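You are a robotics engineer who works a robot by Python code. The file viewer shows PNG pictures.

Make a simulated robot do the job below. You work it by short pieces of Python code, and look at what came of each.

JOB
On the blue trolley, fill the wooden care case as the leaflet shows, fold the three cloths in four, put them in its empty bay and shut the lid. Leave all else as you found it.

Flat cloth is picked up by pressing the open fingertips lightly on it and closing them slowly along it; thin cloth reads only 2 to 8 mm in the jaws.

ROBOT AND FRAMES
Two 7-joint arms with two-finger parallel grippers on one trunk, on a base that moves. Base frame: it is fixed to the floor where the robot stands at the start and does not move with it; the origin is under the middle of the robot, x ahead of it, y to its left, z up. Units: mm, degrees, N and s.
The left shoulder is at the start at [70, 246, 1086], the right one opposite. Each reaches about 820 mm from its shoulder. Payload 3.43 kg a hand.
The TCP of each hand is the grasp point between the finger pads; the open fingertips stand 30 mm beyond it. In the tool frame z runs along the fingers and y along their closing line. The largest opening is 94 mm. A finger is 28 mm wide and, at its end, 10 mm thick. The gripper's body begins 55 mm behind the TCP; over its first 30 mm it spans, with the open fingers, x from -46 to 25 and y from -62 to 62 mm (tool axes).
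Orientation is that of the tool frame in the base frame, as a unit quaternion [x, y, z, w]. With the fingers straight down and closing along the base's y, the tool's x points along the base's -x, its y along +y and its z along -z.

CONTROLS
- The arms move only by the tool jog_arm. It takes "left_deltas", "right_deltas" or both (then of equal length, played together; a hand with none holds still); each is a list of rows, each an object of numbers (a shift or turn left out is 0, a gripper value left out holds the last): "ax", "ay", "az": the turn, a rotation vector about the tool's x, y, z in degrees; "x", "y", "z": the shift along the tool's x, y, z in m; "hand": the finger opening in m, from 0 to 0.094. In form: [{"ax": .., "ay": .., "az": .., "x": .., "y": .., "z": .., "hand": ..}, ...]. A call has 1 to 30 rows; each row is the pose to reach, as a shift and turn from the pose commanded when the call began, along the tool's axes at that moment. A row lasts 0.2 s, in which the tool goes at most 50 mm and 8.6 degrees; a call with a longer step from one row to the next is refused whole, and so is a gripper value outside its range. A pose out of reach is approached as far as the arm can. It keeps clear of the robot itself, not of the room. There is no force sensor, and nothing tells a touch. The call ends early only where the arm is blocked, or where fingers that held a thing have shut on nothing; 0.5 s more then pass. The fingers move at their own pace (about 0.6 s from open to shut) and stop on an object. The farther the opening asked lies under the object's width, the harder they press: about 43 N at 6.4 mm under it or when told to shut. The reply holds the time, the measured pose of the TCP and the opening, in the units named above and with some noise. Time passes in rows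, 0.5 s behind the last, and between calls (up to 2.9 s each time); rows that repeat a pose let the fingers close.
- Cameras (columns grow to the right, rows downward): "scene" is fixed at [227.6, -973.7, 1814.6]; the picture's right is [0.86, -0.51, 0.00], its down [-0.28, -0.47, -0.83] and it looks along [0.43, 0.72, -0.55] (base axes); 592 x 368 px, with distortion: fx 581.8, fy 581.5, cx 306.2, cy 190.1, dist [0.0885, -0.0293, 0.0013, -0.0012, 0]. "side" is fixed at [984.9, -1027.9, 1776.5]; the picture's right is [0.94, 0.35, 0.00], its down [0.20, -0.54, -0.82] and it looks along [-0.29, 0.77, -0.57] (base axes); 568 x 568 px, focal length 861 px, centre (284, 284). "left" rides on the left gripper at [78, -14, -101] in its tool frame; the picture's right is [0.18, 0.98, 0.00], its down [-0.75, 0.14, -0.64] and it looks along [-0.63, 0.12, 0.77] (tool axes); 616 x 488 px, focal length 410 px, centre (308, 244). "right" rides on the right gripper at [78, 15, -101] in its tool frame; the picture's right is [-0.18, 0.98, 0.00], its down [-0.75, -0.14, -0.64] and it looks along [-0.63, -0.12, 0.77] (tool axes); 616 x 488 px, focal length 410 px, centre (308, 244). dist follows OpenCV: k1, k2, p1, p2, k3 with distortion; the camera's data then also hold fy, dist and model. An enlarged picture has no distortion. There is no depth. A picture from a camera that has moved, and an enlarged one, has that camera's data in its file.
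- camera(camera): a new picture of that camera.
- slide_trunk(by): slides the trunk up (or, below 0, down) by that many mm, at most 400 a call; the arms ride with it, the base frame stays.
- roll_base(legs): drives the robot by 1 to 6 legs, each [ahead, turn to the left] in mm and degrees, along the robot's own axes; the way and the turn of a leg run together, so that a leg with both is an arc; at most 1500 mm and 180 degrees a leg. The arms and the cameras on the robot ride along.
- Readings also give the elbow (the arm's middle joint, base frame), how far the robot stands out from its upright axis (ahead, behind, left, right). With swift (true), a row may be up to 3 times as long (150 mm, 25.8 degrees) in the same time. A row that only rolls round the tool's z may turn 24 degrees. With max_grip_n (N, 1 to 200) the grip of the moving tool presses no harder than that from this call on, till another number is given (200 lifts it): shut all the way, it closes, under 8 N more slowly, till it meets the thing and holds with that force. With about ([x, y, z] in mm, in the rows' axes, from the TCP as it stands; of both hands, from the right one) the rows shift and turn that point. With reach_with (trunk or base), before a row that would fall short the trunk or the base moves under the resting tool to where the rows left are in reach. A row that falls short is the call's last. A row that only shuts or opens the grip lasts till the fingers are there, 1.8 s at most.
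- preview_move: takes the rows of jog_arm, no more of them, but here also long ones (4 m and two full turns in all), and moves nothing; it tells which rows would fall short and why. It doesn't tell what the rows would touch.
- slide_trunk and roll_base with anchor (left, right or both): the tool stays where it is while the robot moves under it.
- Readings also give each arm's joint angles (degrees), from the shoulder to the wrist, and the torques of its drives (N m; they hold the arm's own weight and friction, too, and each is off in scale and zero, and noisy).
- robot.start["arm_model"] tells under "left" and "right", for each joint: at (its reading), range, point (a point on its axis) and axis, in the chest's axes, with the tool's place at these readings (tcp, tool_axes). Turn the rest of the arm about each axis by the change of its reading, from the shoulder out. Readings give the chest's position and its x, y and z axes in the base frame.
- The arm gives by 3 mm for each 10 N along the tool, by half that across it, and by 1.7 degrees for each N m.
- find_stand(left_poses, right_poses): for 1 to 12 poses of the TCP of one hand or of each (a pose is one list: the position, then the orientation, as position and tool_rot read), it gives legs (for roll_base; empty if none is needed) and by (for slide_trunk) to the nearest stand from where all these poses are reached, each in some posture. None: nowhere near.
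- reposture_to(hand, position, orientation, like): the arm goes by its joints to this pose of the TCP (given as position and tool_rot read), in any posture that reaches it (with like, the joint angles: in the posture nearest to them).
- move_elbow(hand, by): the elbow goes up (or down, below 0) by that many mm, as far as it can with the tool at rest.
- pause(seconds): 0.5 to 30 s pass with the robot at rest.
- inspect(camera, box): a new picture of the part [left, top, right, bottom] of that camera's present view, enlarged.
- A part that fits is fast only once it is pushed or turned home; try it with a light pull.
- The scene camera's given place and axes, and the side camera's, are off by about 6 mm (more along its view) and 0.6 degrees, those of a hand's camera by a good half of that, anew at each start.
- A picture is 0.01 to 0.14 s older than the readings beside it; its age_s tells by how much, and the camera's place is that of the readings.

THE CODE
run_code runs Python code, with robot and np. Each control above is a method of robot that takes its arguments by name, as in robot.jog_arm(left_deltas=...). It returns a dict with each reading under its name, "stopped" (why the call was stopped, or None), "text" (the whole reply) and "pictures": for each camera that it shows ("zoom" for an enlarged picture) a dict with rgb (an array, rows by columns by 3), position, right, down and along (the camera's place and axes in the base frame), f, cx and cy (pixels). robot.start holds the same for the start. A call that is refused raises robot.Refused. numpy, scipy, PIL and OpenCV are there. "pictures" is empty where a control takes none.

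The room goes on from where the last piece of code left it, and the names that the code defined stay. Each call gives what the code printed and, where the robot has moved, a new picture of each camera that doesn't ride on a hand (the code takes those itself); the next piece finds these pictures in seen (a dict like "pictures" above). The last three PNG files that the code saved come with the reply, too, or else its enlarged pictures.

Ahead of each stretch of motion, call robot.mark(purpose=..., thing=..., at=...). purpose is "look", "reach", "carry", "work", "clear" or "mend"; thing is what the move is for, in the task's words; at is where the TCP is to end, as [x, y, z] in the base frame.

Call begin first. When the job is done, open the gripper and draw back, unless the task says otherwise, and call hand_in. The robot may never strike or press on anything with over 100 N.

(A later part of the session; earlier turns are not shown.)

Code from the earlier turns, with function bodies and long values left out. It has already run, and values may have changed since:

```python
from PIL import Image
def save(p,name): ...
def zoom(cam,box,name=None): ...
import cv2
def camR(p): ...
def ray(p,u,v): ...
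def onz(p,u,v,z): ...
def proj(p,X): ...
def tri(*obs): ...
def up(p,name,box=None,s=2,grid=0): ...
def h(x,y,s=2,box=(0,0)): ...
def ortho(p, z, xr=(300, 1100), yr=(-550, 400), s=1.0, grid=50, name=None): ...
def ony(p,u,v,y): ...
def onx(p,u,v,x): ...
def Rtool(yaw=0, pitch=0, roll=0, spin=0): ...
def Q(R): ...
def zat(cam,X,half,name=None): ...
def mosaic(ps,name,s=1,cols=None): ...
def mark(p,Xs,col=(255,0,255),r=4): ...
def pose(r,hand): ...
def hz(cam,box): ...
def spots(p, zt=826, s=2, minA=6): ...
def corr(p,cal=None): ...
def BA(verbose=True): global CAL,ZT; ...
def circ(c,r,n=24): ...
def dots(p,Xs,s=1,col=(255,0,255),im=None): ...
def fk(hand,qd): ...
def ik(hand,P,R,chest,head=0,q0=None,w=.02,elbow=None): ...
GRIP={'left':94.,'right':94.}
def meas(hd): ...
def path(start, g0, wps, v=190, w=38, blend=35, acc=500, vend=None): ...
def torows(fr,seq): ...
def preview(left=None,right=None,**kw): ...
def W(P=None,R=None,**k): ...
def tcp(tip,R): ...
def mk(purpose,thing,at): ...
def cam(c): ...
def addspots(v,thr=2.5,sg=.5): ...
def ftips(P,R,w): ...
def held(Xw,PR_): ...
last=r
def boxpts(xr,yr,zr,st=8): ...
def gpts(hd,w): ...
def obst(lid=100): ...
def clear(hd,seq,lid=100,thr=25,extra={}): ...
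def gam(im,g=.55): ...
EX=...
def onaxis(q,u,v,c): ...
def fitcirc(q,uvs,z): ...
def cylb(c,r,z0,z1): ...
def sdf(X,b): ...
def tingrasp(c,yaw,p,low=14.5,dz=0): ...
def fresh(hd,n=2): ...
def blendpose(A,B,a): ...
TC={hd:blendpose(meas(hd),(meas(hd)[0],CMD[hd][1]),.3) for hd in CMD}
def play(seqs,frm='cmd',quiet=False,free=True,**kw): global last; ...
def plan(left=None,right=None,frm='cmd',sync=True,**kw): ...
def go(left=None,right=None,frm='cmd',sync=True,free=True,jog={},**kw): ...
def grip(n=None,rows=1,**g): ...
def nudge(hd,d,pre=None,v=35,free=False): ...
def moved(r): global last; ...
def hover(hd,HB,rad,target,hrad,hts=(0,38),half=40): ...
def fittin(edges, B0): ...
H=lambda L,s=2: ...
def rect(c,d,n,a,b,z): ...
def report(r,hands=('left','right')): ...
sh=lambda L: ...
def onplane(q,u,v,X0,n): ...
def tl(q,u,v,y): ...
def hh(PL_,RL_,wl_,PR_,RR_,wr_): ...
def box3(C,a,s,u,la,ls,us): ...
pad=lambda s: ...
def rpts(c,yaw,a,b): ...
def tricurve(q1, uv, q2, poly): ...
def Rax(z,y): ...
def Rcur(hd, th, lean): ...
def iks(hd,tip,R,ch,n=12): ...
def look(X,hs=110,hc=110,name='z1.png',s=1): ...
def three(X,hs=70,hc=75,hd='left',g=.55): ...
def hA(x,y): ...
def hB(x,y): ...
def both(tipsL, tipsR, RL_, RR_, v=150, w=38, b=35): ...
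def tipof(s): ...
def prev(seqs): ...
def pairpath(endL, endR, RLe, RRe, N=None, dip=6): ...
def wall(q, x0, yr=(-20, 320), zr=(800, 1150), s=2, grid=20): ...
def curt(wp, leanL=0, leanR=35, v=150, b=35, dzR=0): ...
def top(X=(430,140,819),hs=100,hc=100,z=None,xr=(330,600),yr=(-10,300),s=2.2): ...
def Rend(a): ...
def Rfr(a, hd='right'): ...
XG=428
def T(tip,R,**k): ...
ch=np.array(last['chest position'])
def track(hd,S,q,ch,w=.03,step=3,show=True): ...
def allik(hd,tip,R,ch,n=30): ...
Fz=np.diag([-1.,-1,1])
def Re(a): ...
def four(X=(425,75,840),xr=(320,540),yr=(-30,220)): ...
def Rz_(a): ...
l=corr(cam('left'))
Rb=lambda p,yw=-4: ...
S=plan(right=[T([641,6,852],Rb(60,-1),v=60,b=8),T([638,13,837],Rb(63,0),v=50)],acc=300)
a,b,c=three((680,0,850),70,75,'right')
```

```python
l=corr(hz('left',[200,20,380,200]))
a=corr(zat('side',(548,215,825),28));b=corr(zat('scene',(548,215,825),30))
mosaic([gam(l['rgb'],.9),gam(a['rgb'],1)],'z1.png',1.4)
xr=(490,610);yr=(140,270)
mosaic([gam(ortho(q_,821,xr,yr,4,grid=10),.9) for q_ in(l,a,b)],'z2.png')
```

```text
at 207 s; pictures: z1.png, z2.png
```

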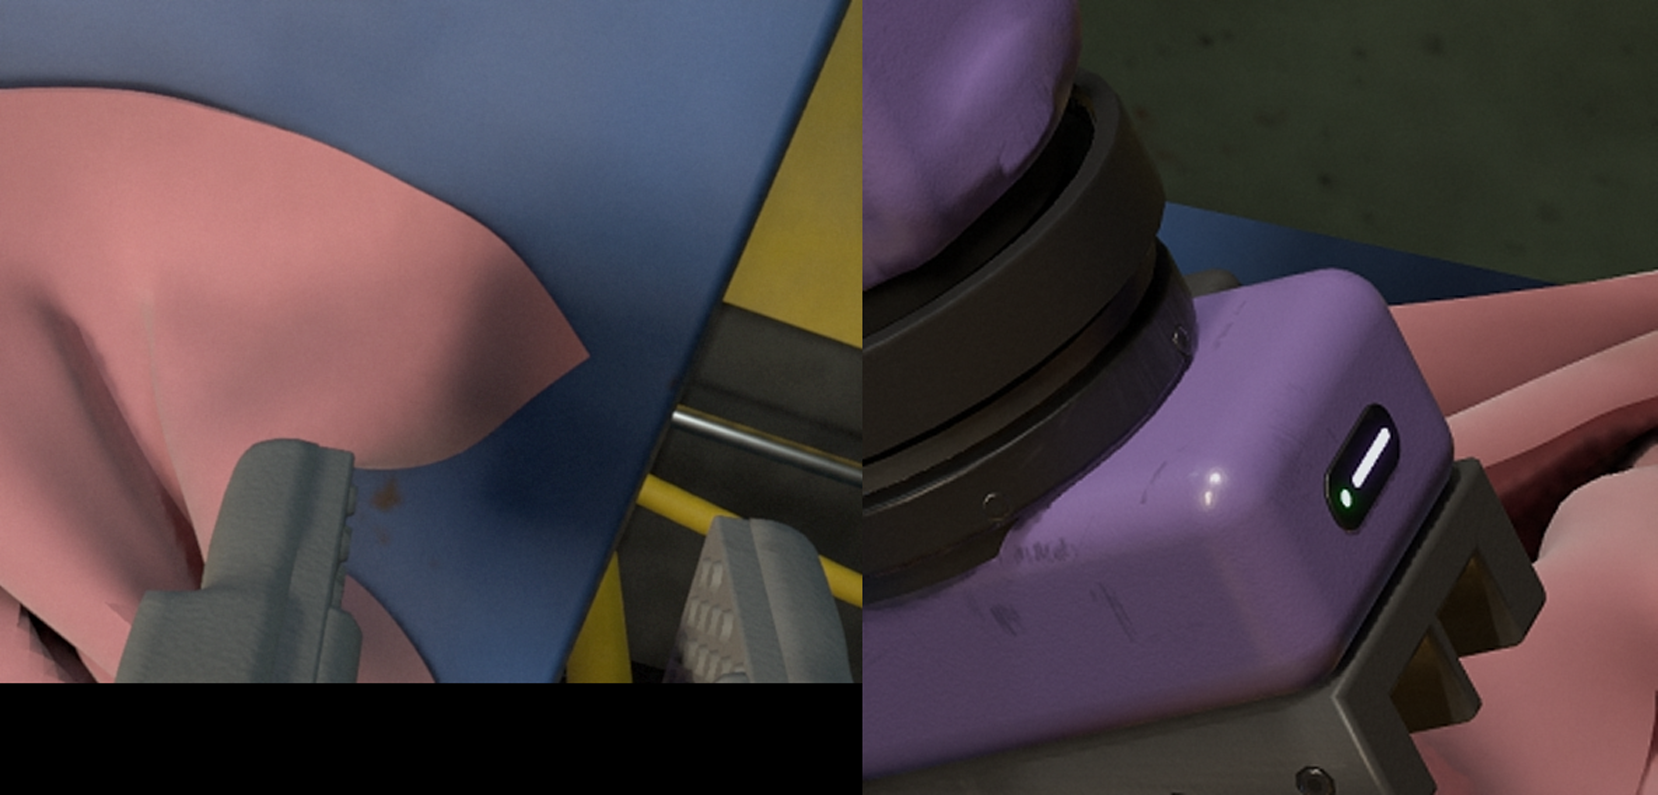

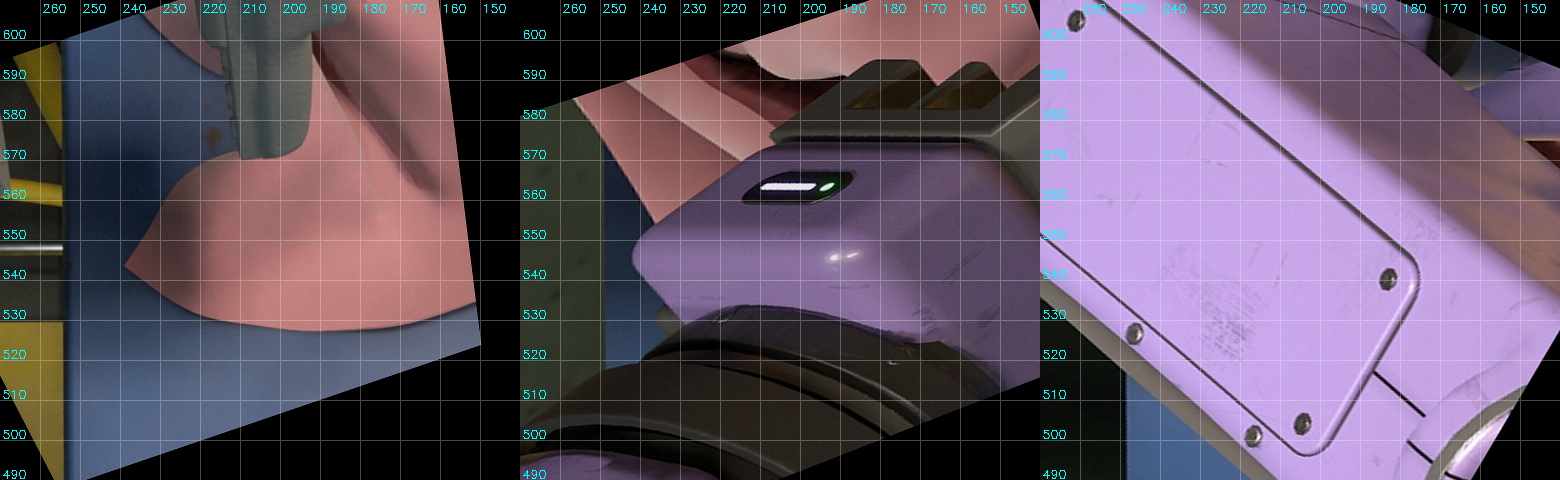

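```python
def planfrom(hd,pose_,g,wps,**k):
    old=TC[hd],GRIP[hd];TC[hd]=pose_;GRIP[hd]=g
    try: return plan(**{hd:wps},**k)[hd]
    finally: TC[hd],GRIP[hd]=old
def stay(hd,n): return [(*TC[hd],GRIP[hd])]*n
P,R=TC['right']
rel=[(P+[0,0,1.5],R,12),(P+[-1,0,4],R,12)]
RW=Rcur('right',0,78)
SR=rel+planfrom('right',(P+[-1,0,4],R),12,[W(P+[-12,0,27],R,g=12,v=70,b=10),W(P+[-45,2,85],Rcur('right',24,12),g=20,b=30),T([410,35,985],RW,g=38)])
BL=np.array([547.9,219.6]);RPL=Rtool(10,0)
SL=plan(left=[T([*BL,845],RPL,g=30,v=110,b=10),T([*BL,826],RPL,g=30,v=50,b=0),T([*BL,819.6],RPL,g=30,v=20)])['left']
SL=stay('left',len(SR)-len(SL))+SL
S={'left':SL,'right':SR};prev(S);clear('left',SL,extra=EX);clear('right',SR,extra=EX);print(min(hh(*l_,*r_) for l_,r_ in zip(SL,SR)))
```

```text
17 rows: every row is in reach
left 17 rows; near: {('fing', 'table'): (0.3, 16)}
right 17 rows; near: {('fing', 'table'): (12.5, 0), ('fing', 'front'): (7.1, 0)}
108.0
at 207 s; pictures: scene, side
```

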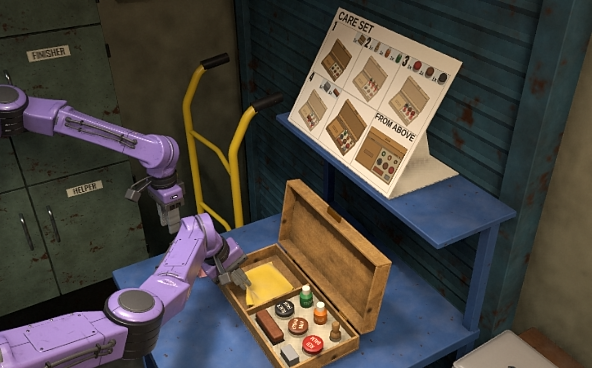

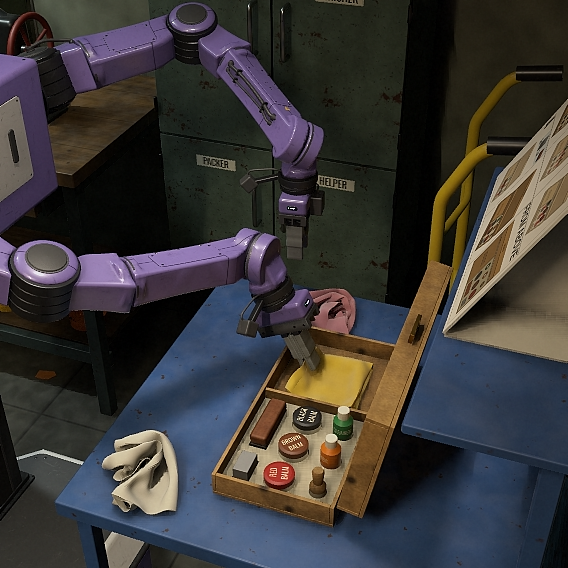

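```python
mk('clear','yellow cloth',SR[-1][0])
r=play(S,free=False)
a,b,c=three((548,220,825),40,45,'left')
y_=zat('side',(680,0,840),70);Image.fromarray(gam(y_['rgb'],.7)).save('z3.png')
```

```text
left at [548.  218.8 850.6] err [ 0.1 -0.8  1. ] rot err [ 0.1  0.1 -0.1] w 29.4 elbow [292.0, 368.0, 1197.0] q [94.8, 43.9, 57.2, 82.4, -61.6, -72.4, 65.7]
right at [410.6   4.9 991.4] err [ 0.6 -0.8  0.2] rot err [-0.1  0.1  0.1] w 37.8 elbow [216.0, -452.0, 994.0] q [34.0, 34.7, 124.0, 110.7, -64.6, -44.8, -45.2]
t 210.5 chest [-7.3, -60.2, 1193.8] stopped None
   NOTE ["left joints allow a turn about the tool's z of: [240.0, -180.0]", "right joints allow a turn about the tool's z of: [320.0, -130.0]"]
at 210 s; pictures: scene, side, z1.png, z2.png, z3.png
```

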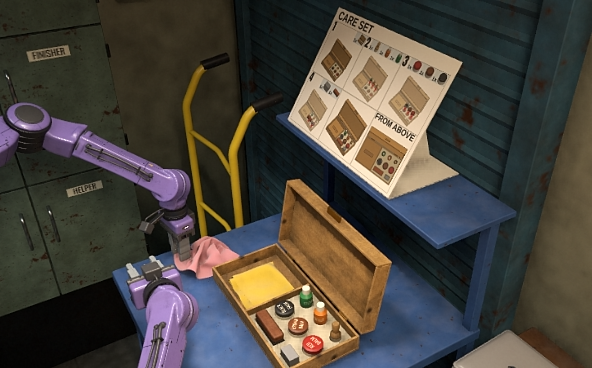

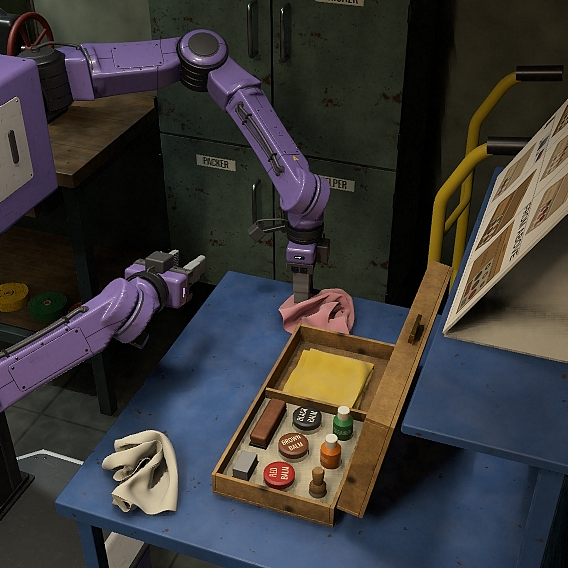

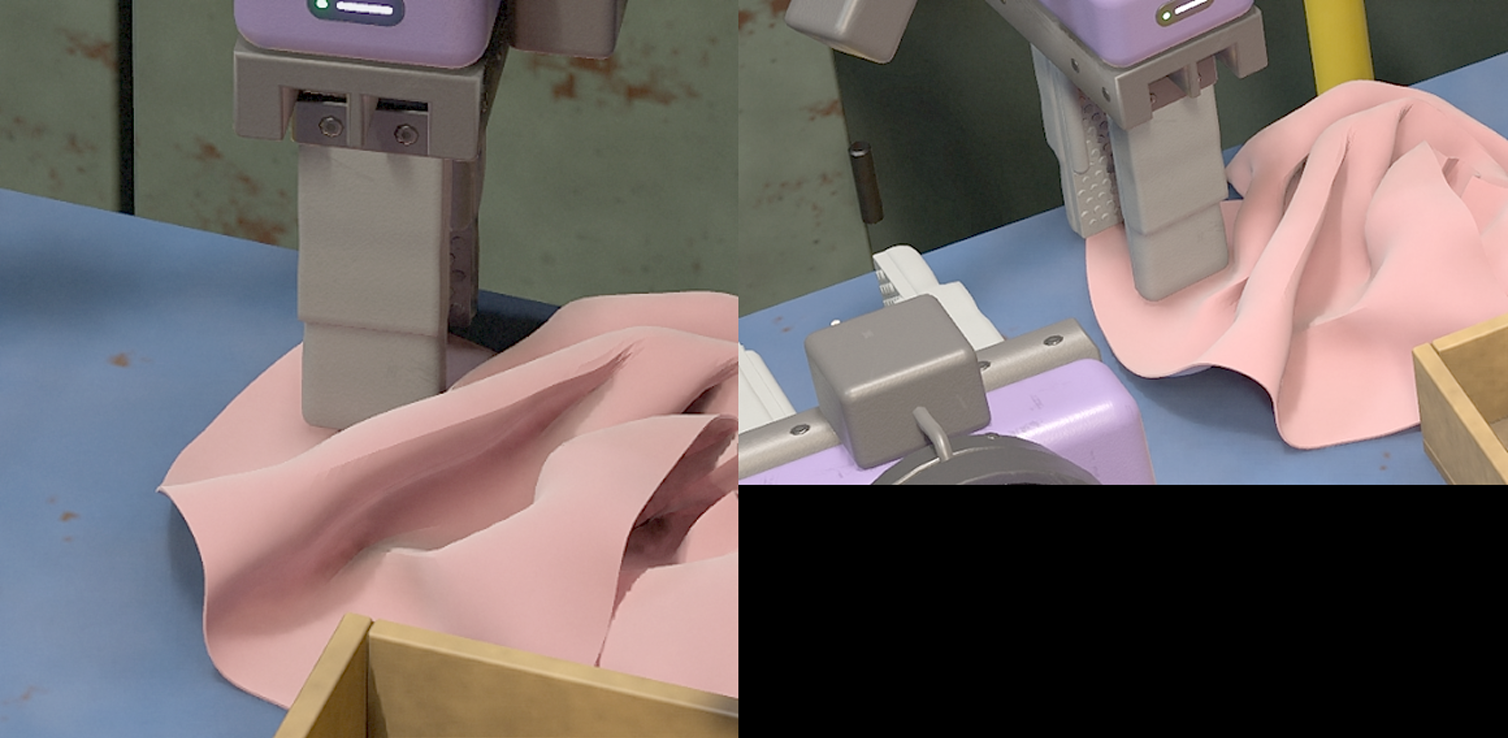

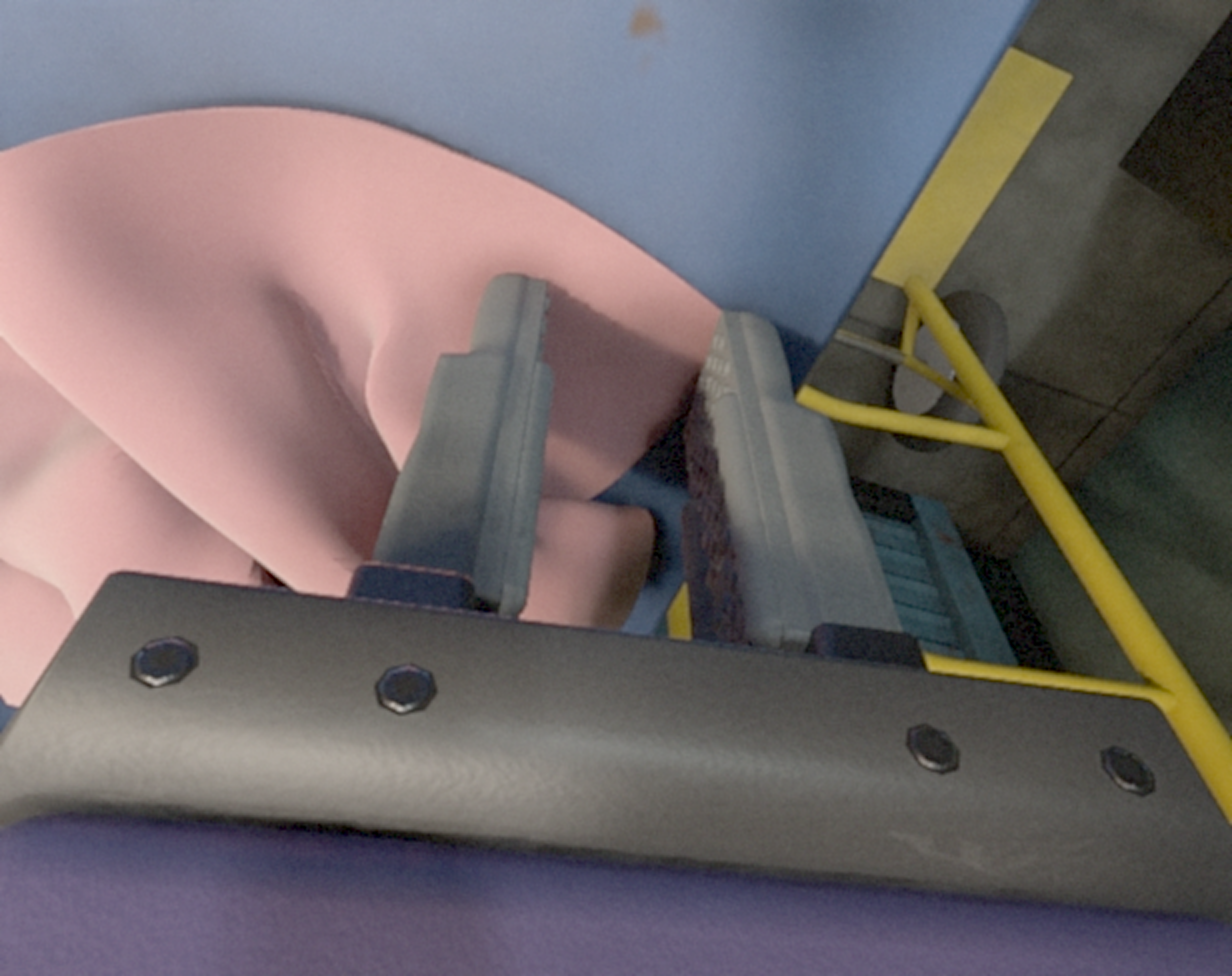

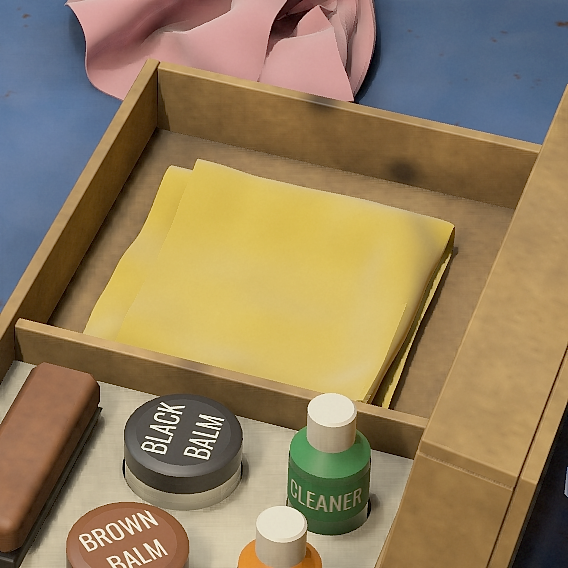

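```python
P,R=TC['left'];mk('reach','pink cloth',P)
r=play({'left':[(P+[0,0,dz],R,g) for dz,g in((-.3,25),(-.2,20),(-.3,15),(-.2,10),(0,5),(.2,0),(.2,0))]},free=False)
a,b,c=three((548,220,825),30,35,'left')
```

```text
left at [547.7 219.  850.7] err [-0.2 -0.6  0.9] rot err [ 0.  -0.  -0.1] w 2.0 elbow [291.0, 368.0, 1197.0] q [94.9, 44.0, 57.1, 82.7, -61.8, -72.2, 65.7]
t 213.0 chest [-7.2, -60.1, 1193.8] stopped None
   NOTE ["left joints allow a turn about the tool's z of: [240.0, -180.0]"]
at 213 s; pictures: scene, side, z1.png, z2.png
```

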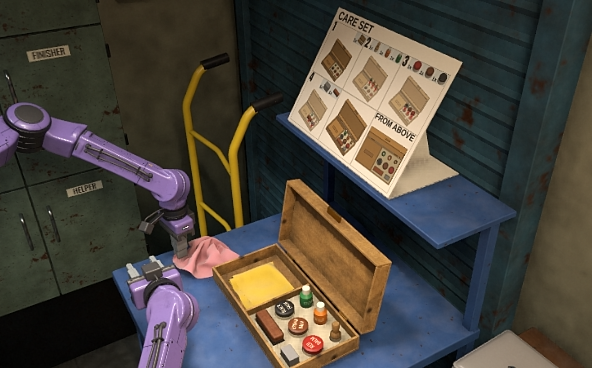

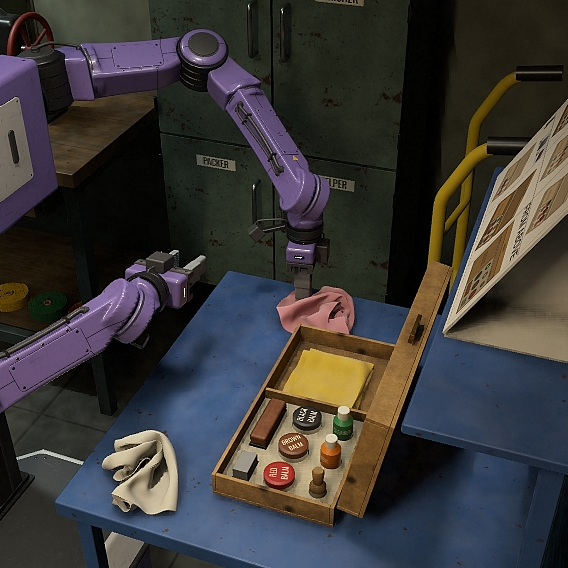

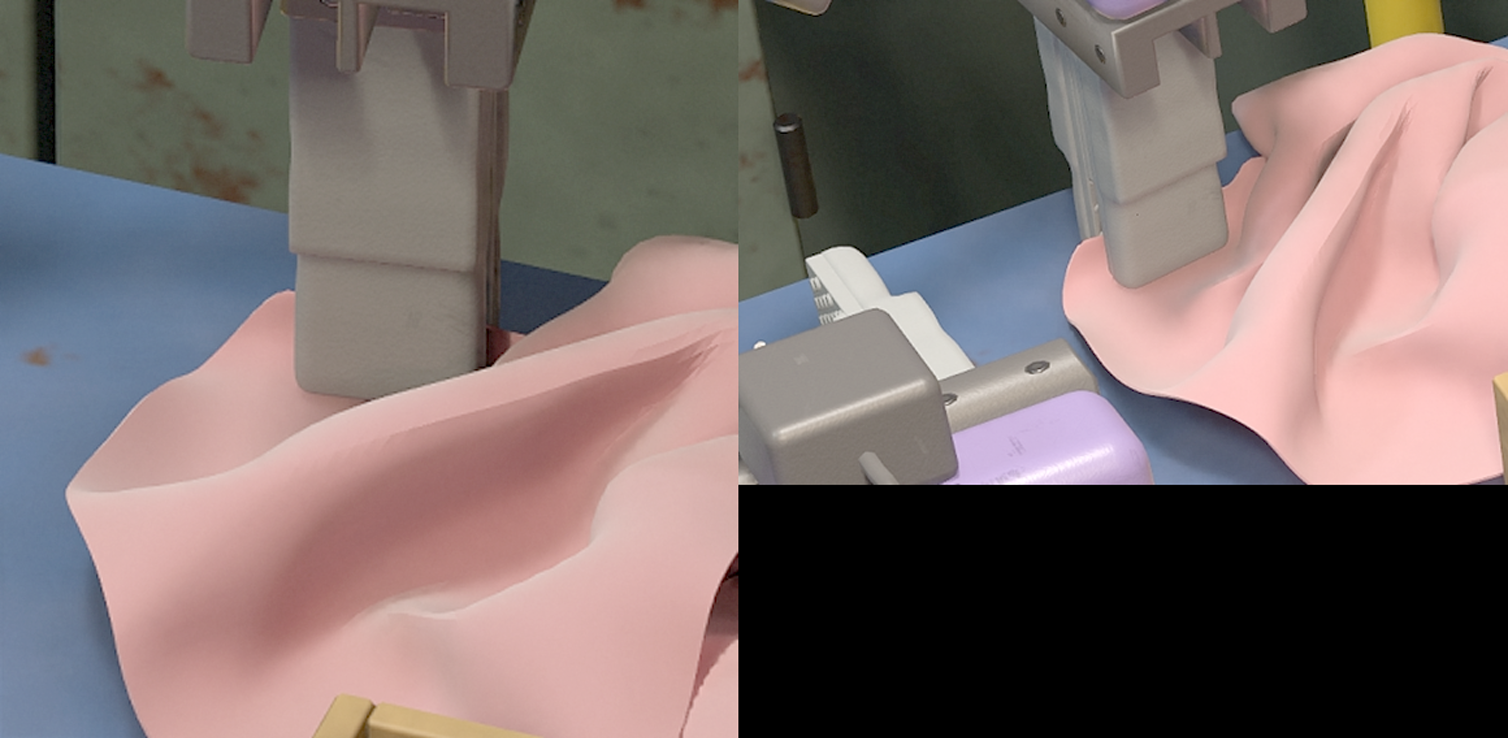

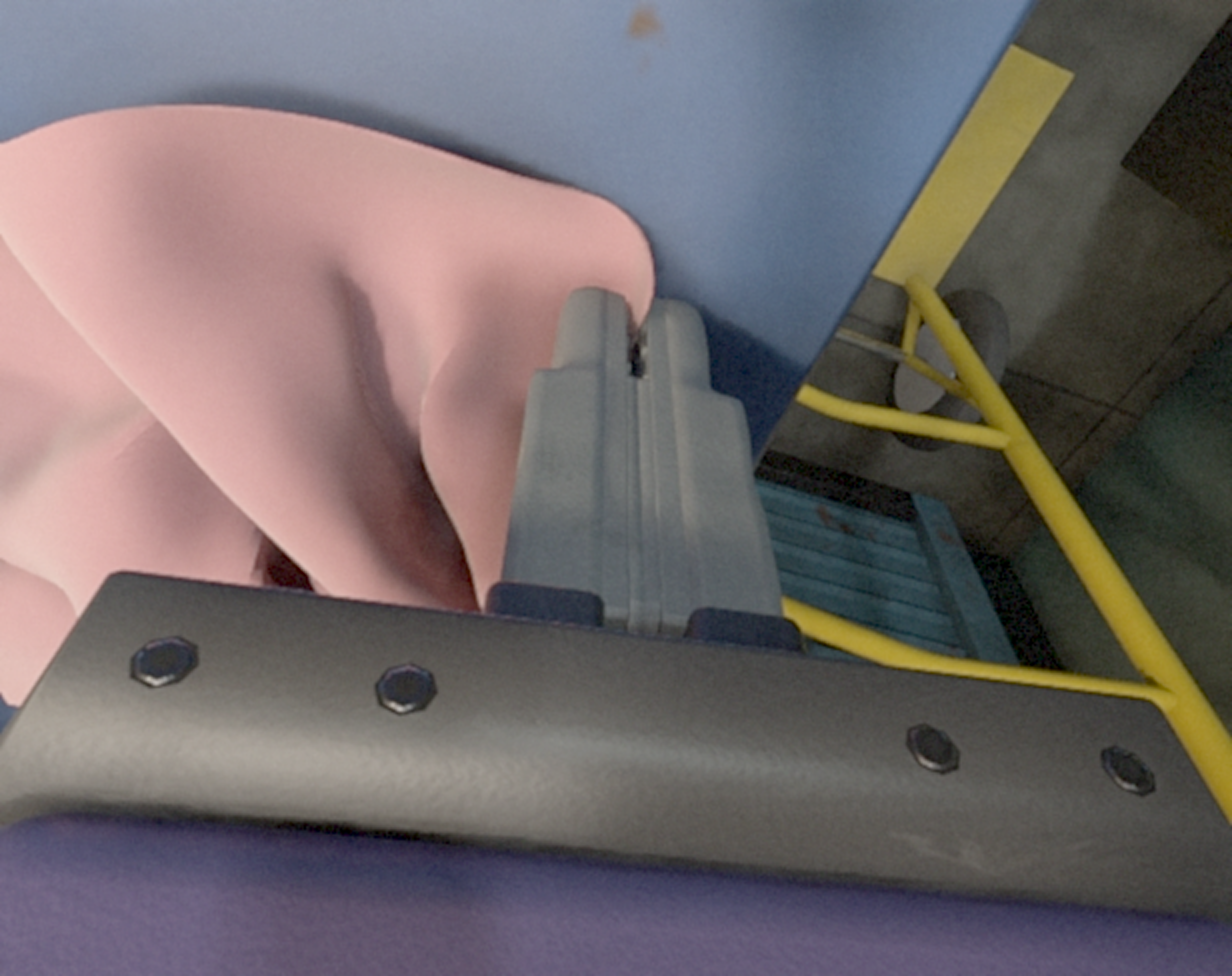

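```python
S=plan(left=[T([548,219,870],RPL,v=110,b=20),T([535,212,1020],Rtool(-25,0),v=170,b=60),T([415,205,1195],Rtool(-90,0),v=170)],acc=350)
prev(S);clear('left',S['left'],extra=EX);print(min(hh(*s,*TC['right'],38) for s in S['left']))
o=track('left',S['left'],np.array(last['left_joint angles']),ch,step=4)
```

```text
18 rows: every row is in reach
left 18 rows; near: {('fing', 'table'): (7.0, 0)}
131.7
0 [548. 220. 826.] [ 96.  44.  57.  83. -61. -73.  66.] 0.0 [ 289.  369. 1199.]
4 [543. 217. 923.] [106.  48.  60.  90. -54. -86.  60.] 0.0 [ 270.  386. 1238.]
8 [ 521.  211. 1035.] [ 116.   53.   66.   96.  -42. -104.   41.] 0.0 [ 244.  401. 1270.]
12 [ 470.  208. 1115.] [ 125.   58.   71.  104.  -30. -119.   24.] 0.0 [ 212.  418. 1286.]
16 [ 419.  205. 1190.] [ 134.   61.   75.  108.  -12. -135.   11.] 0.0 [ 188.  425. 1303.]
17 [ 415.  205. 1195.] [ 134.   61.   76.  108.  -11. -136.   10.] 0.0 [ 187.  425. 1305.]
at 213 s; pictures: scene, side
```

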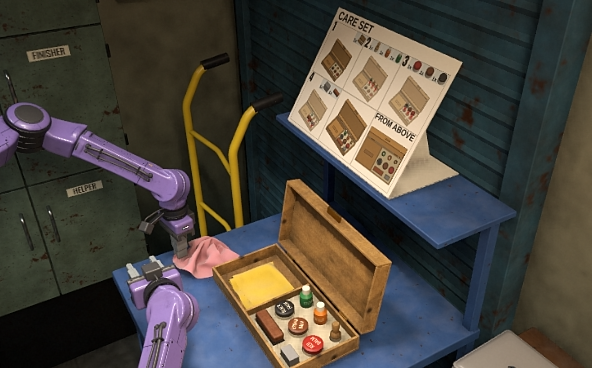

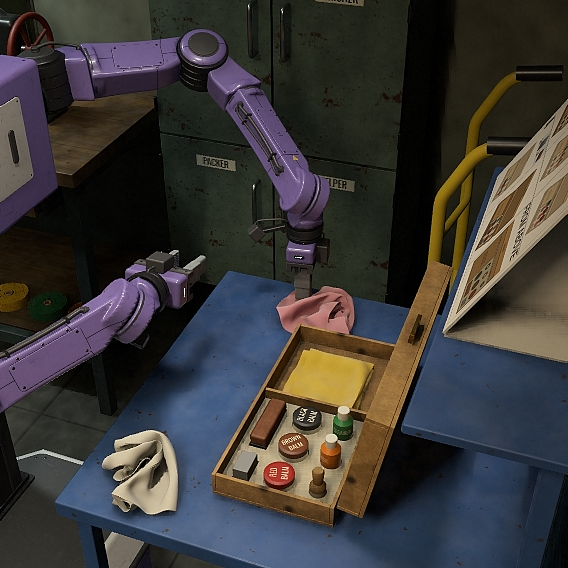

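```python
S=plan(left=[T([548,219,870],RPL,v=110,b=20),T([520,212,1020],Rtool(-30,0),v=170,b=70),T([415,205,1150],Rtool(-85,0),v=150,b=45),T([415,205,1195],Rtool(-90,0),v=90)],acc=300)
mk('work','pink cloth',S['left'][-1][0])
r=play(S)
def hang(X=(415,200,1040),hs=115,hc=150,g=.7):
    a=corr(zat('side',X,hs));b=corr(zat('scene',X,hc));c=corr(cam('left'));d=corr(cam('right'))
    mosaic([gam(a['rgb'],g),gam(b['rgb'],g+.2)],'z1.png',1.6);mosaic([gam(c['rgb'],g),gam(d['rgb'],g)],'z2.png',1.4);return a,b,c,d
a,b,c,d=hang()
```

```text
left at [ 415.2  204.3 1225.8] err [ 0.2 -0.7  0.8] rot err [-0.1  0.1  0.2] w 1.9 elbow [187.0, 425.0, 1306.0] q [135.1, 61.1, 75.0, 108.2, -10.5, -135.9, 9.9]
t 217.5 chest [-6.9, -60.0, 1194.4] stopped None
   NOTE ["left joints allow a turn about the tool's z of: [210.0, -190.0]"]
at 218 s; pictures: scene, side, z1.png, z2.png
```

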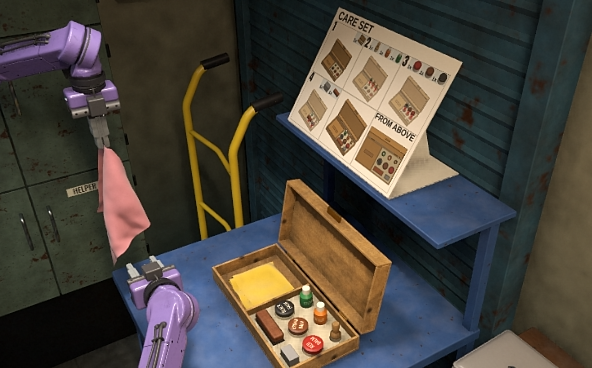

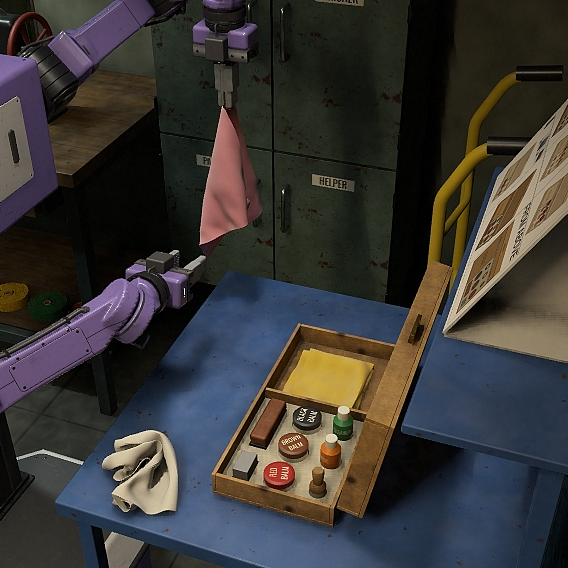

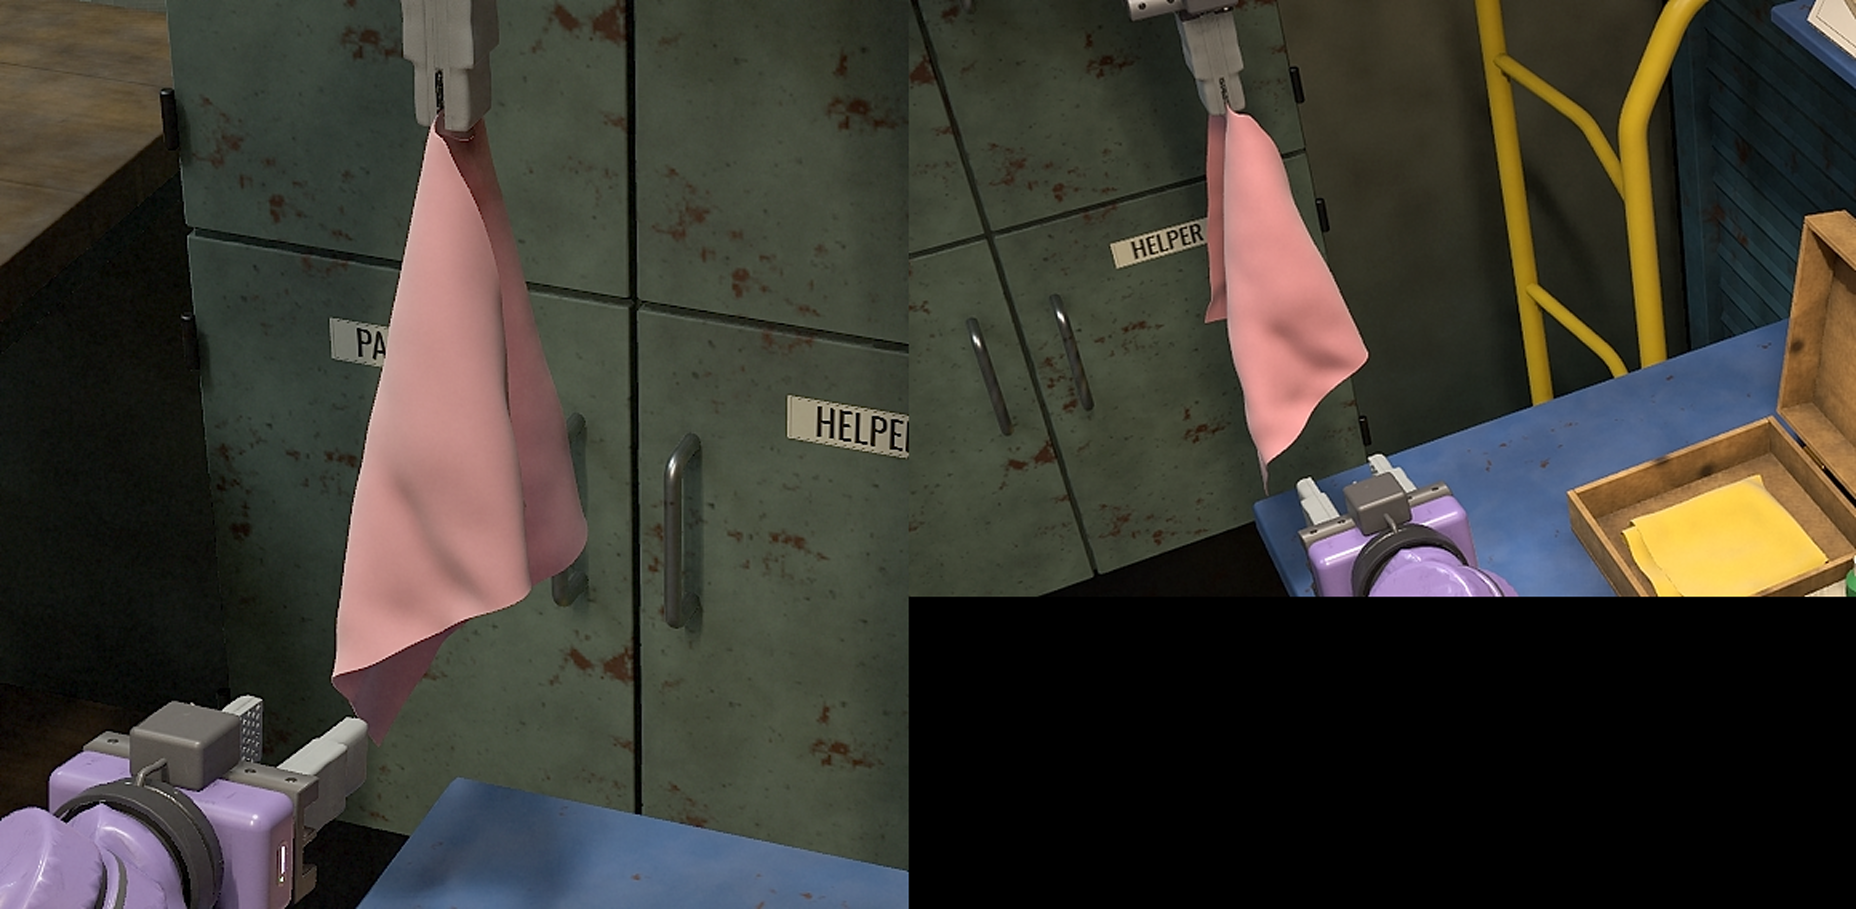

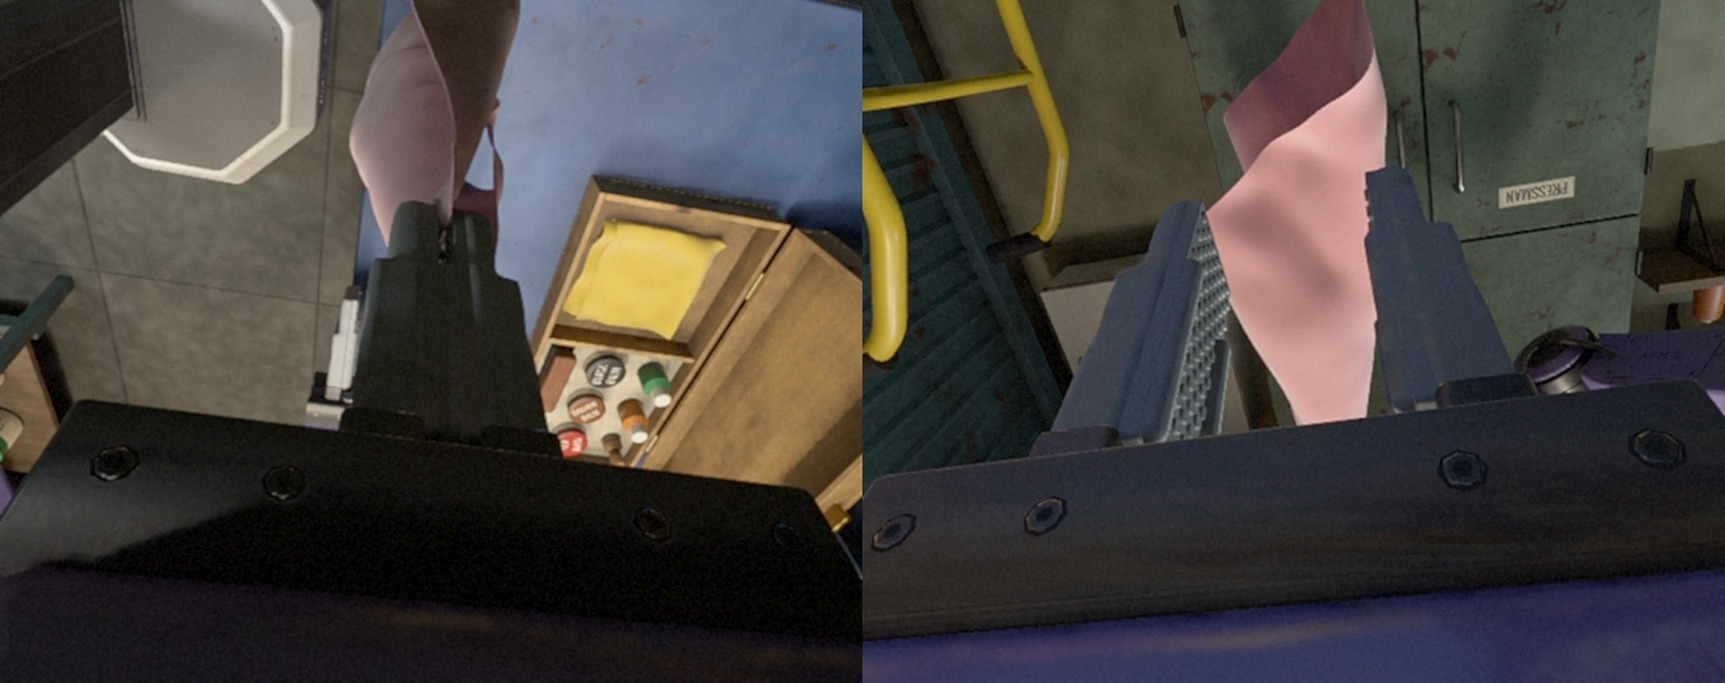

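```python
a=corr(zat('side',(440,190,990),62));b=corr(zat('scene',(440,190,990),85));c=corr(hz('left',[230,0,430,180]));d=corr(hz('right',[200,0,420,260]))
mosaic([gam(a['rgb'],.75),gam(b['rgb'],1)],'z1.png',1.6);mosaic([gam(c['rgb'],.5),gam(d['rgb'],.8)],'z2.png',1.5)
```

```text
at 220 s; pictures: z1.png, z2.png
```

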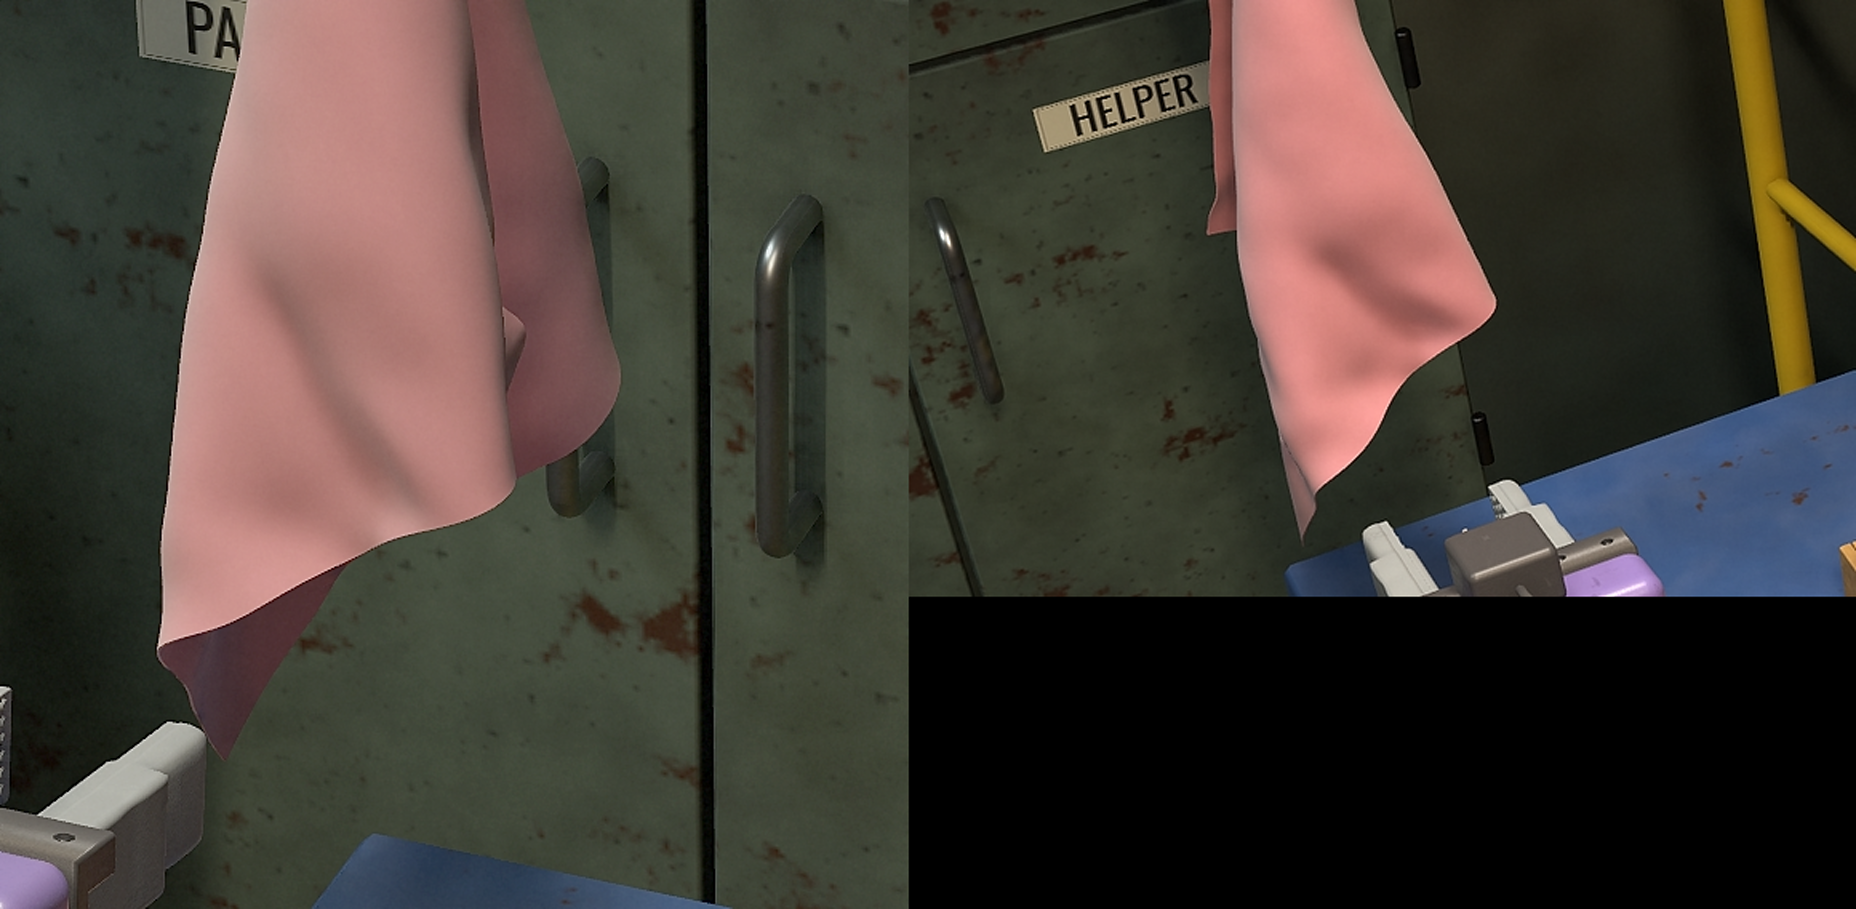

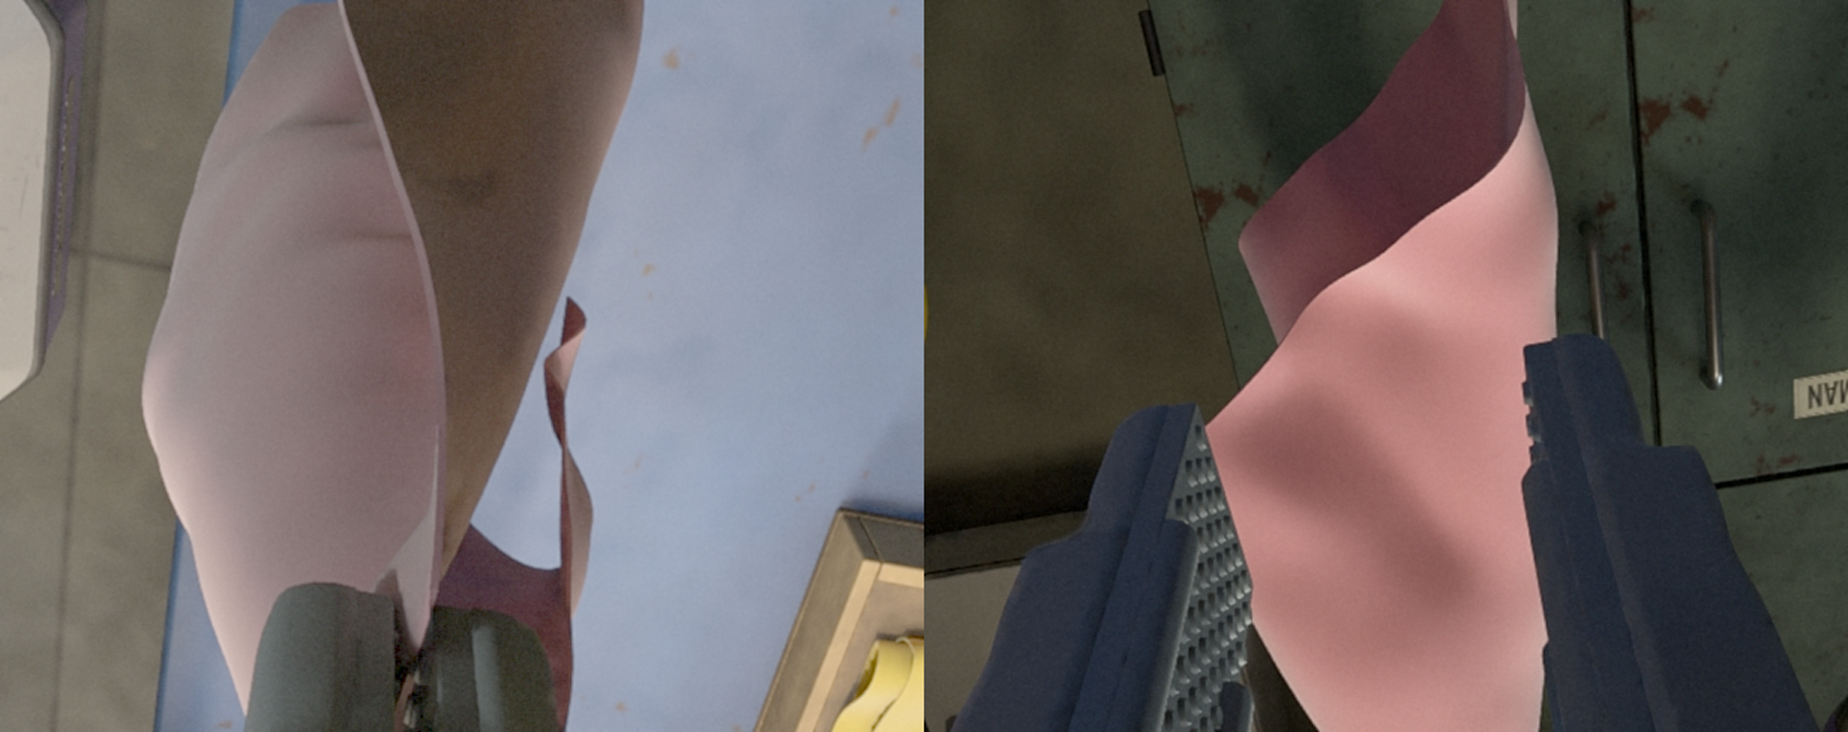

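```python
G=tipof(meas('left'))
def onsph(q,u,v,C,r):
    o,d_=ray(q,u,v);bq=(o-C)@d_;disc=bq*bq-((o-C)@(o-C)-r*r)
    return [(o+(-bq+s*np.sqrt(disc))*d_).round(1) for s in(-1,1)] if disc>0 else ('miss',(o-bq*d_).round(1))
hb=lambda x,y,s=1.6:(h(x,y,s)[0]-568,h(x,y,s)[1])
print('C2',onsph(b,*hb(1207,235),G,228),onsph(b,*hb(1207,235),G,215))
print('C1',onsph(c,*h(570,298,1.5),G,228))
print('low',tri((a,*h(224,760,1.6)),(b,*hb(1302,545))))
print('far curl',tri((a,*h(620,380,1.6)),(d,h(1240,240,1.5)[0]-616,h(1240,240,1.5)[1])))
def RcL(th,lean=0): return Rcur('left',th,lean)@Fz
YL=261;YR=47.5
wp=[T([415,205,1195],Rtool(0,0)),T([355,YL,1100],RcL(0)),T([352,YL,995],RcL(0)),T([420,YL,962],RcL(0)),T([505,YL,935],RcL(0)),T([475,YL,929],RcL(8)),T([435,YL,902],RcL(25)),T([400,YL,862],RcL(42)),T([385,YL,832],RcL(42)),T([375,290,840],RcL(42)),T([XG,290,830],Re(20)),T([XG,255,822],Re(20))]
S=plan(left=wp);prev(S);o=track('left',S['left'],np.array(last['left_joint angles']),ch,step=4)
print(hh(tcp([385,YL,832],RcL(42)),RcL(42),2,tcp([385,YR,832],Rcur('right',42,30)),Rcur('right',42,30),2))
```

```text
C2 [array([ 347.1,  -12.6, 1177.4]), array([383.2, 280.6, 983.3])] [array([ 348.9,    1.6, 1168. ]), array([381.4, 266.4, 992.7])]
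C1 [array([ 388.4,  303.4, 1399.4]), array([458. , 180.1, 973.2])]
low (array([377.5, 171. , 891.4]), [0.1, 0.1])
far curl (array([458.3, 247.8, 975.7]), [2.0, 2.0])
54 rows: left hand would fall short: row 13, 24, 25, 26, 27 (row 13: joint 1, 7 at its end (1 is at the shoulder); short by 45.0 mm and 2.0 degrees; another posture of the arm reaches the last pose; with reach_with the robot looks for a place from which the rows are in reach)
0 [ 415.  205. 1195.] [ 136.   60.   74.  108.  -11. -135.   14.] 0.0 [ 185.  424. 1308.]
4 [ 415.  205. 1195.] [ 142.   59.   66.  108.  -12. -130.   40.] 0.0 [ 177.  422. 1321.]
8 [ 415.  205. 1195.] [ 148.   58.   59.  108.  -12. -126.   65.] 0.0 [ 168.  418. 1336.]
12 [ 409.  211. 1185.] [ 155.   58.   51.  110.  -14. -121.   91.] 0.0 [ 153.  419. 1343.]
16 [ 391.  228. 1157.] [ 163.   62.   41.  117.  -18. -117.  118.] 0.0 [ 130.  434. 1332.]
20 [ 371.  246. 1125.] [ 169.   70.   32.  124.  -23. -117.  148.] 0.0 [ 109.  452. 1302.]
24 [ 355.  260. 1082.] [ 169.   77.   27.  128.  -31. -117.  171.] 9.4 [ 103.  466. 1265.]
28 [414. 261. 966.] [145.  69.  28. 121. -54. -88. 157.] 0.0 [ 152.  451. 1274.]
32 [469. 261. 924.] [133.  66.  33. 117. -72. -71. 155.] 0.0 [ 176.  445. 1264.]
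36 [403. 261. 864.] [ 124.  109.   21.  141. -145.  -59.  165.] 0.0 [   8.  463. 1123.]
40 [385. 288. 838.] [ 102.  114.   36.  135. -148.  -28.  140.] 0.0 [ -34.  457. 1148.]
44 [405. 286. 835.] [   9.  100.  121.  115. -163.   23.  131.] 0.1 [  74.  476. 1221.]
48 [420. 286. 832.] [ -23.  107.  146.  108. -163.   50.  105.] 69.5 [ 113.  468. 1248.]
52 [428. 265. 824.] [ -26.  113.  146.  111. -163.   55.   91.] 134.3 [ 127.  460. 1270.]
53 [428. 255. 822.] [ -25.  111.  146.  112. -163.   53.   92.] 135.1 [ 122.  463. 1264.]
110.9
at 220 s; pictures: scene, side
```

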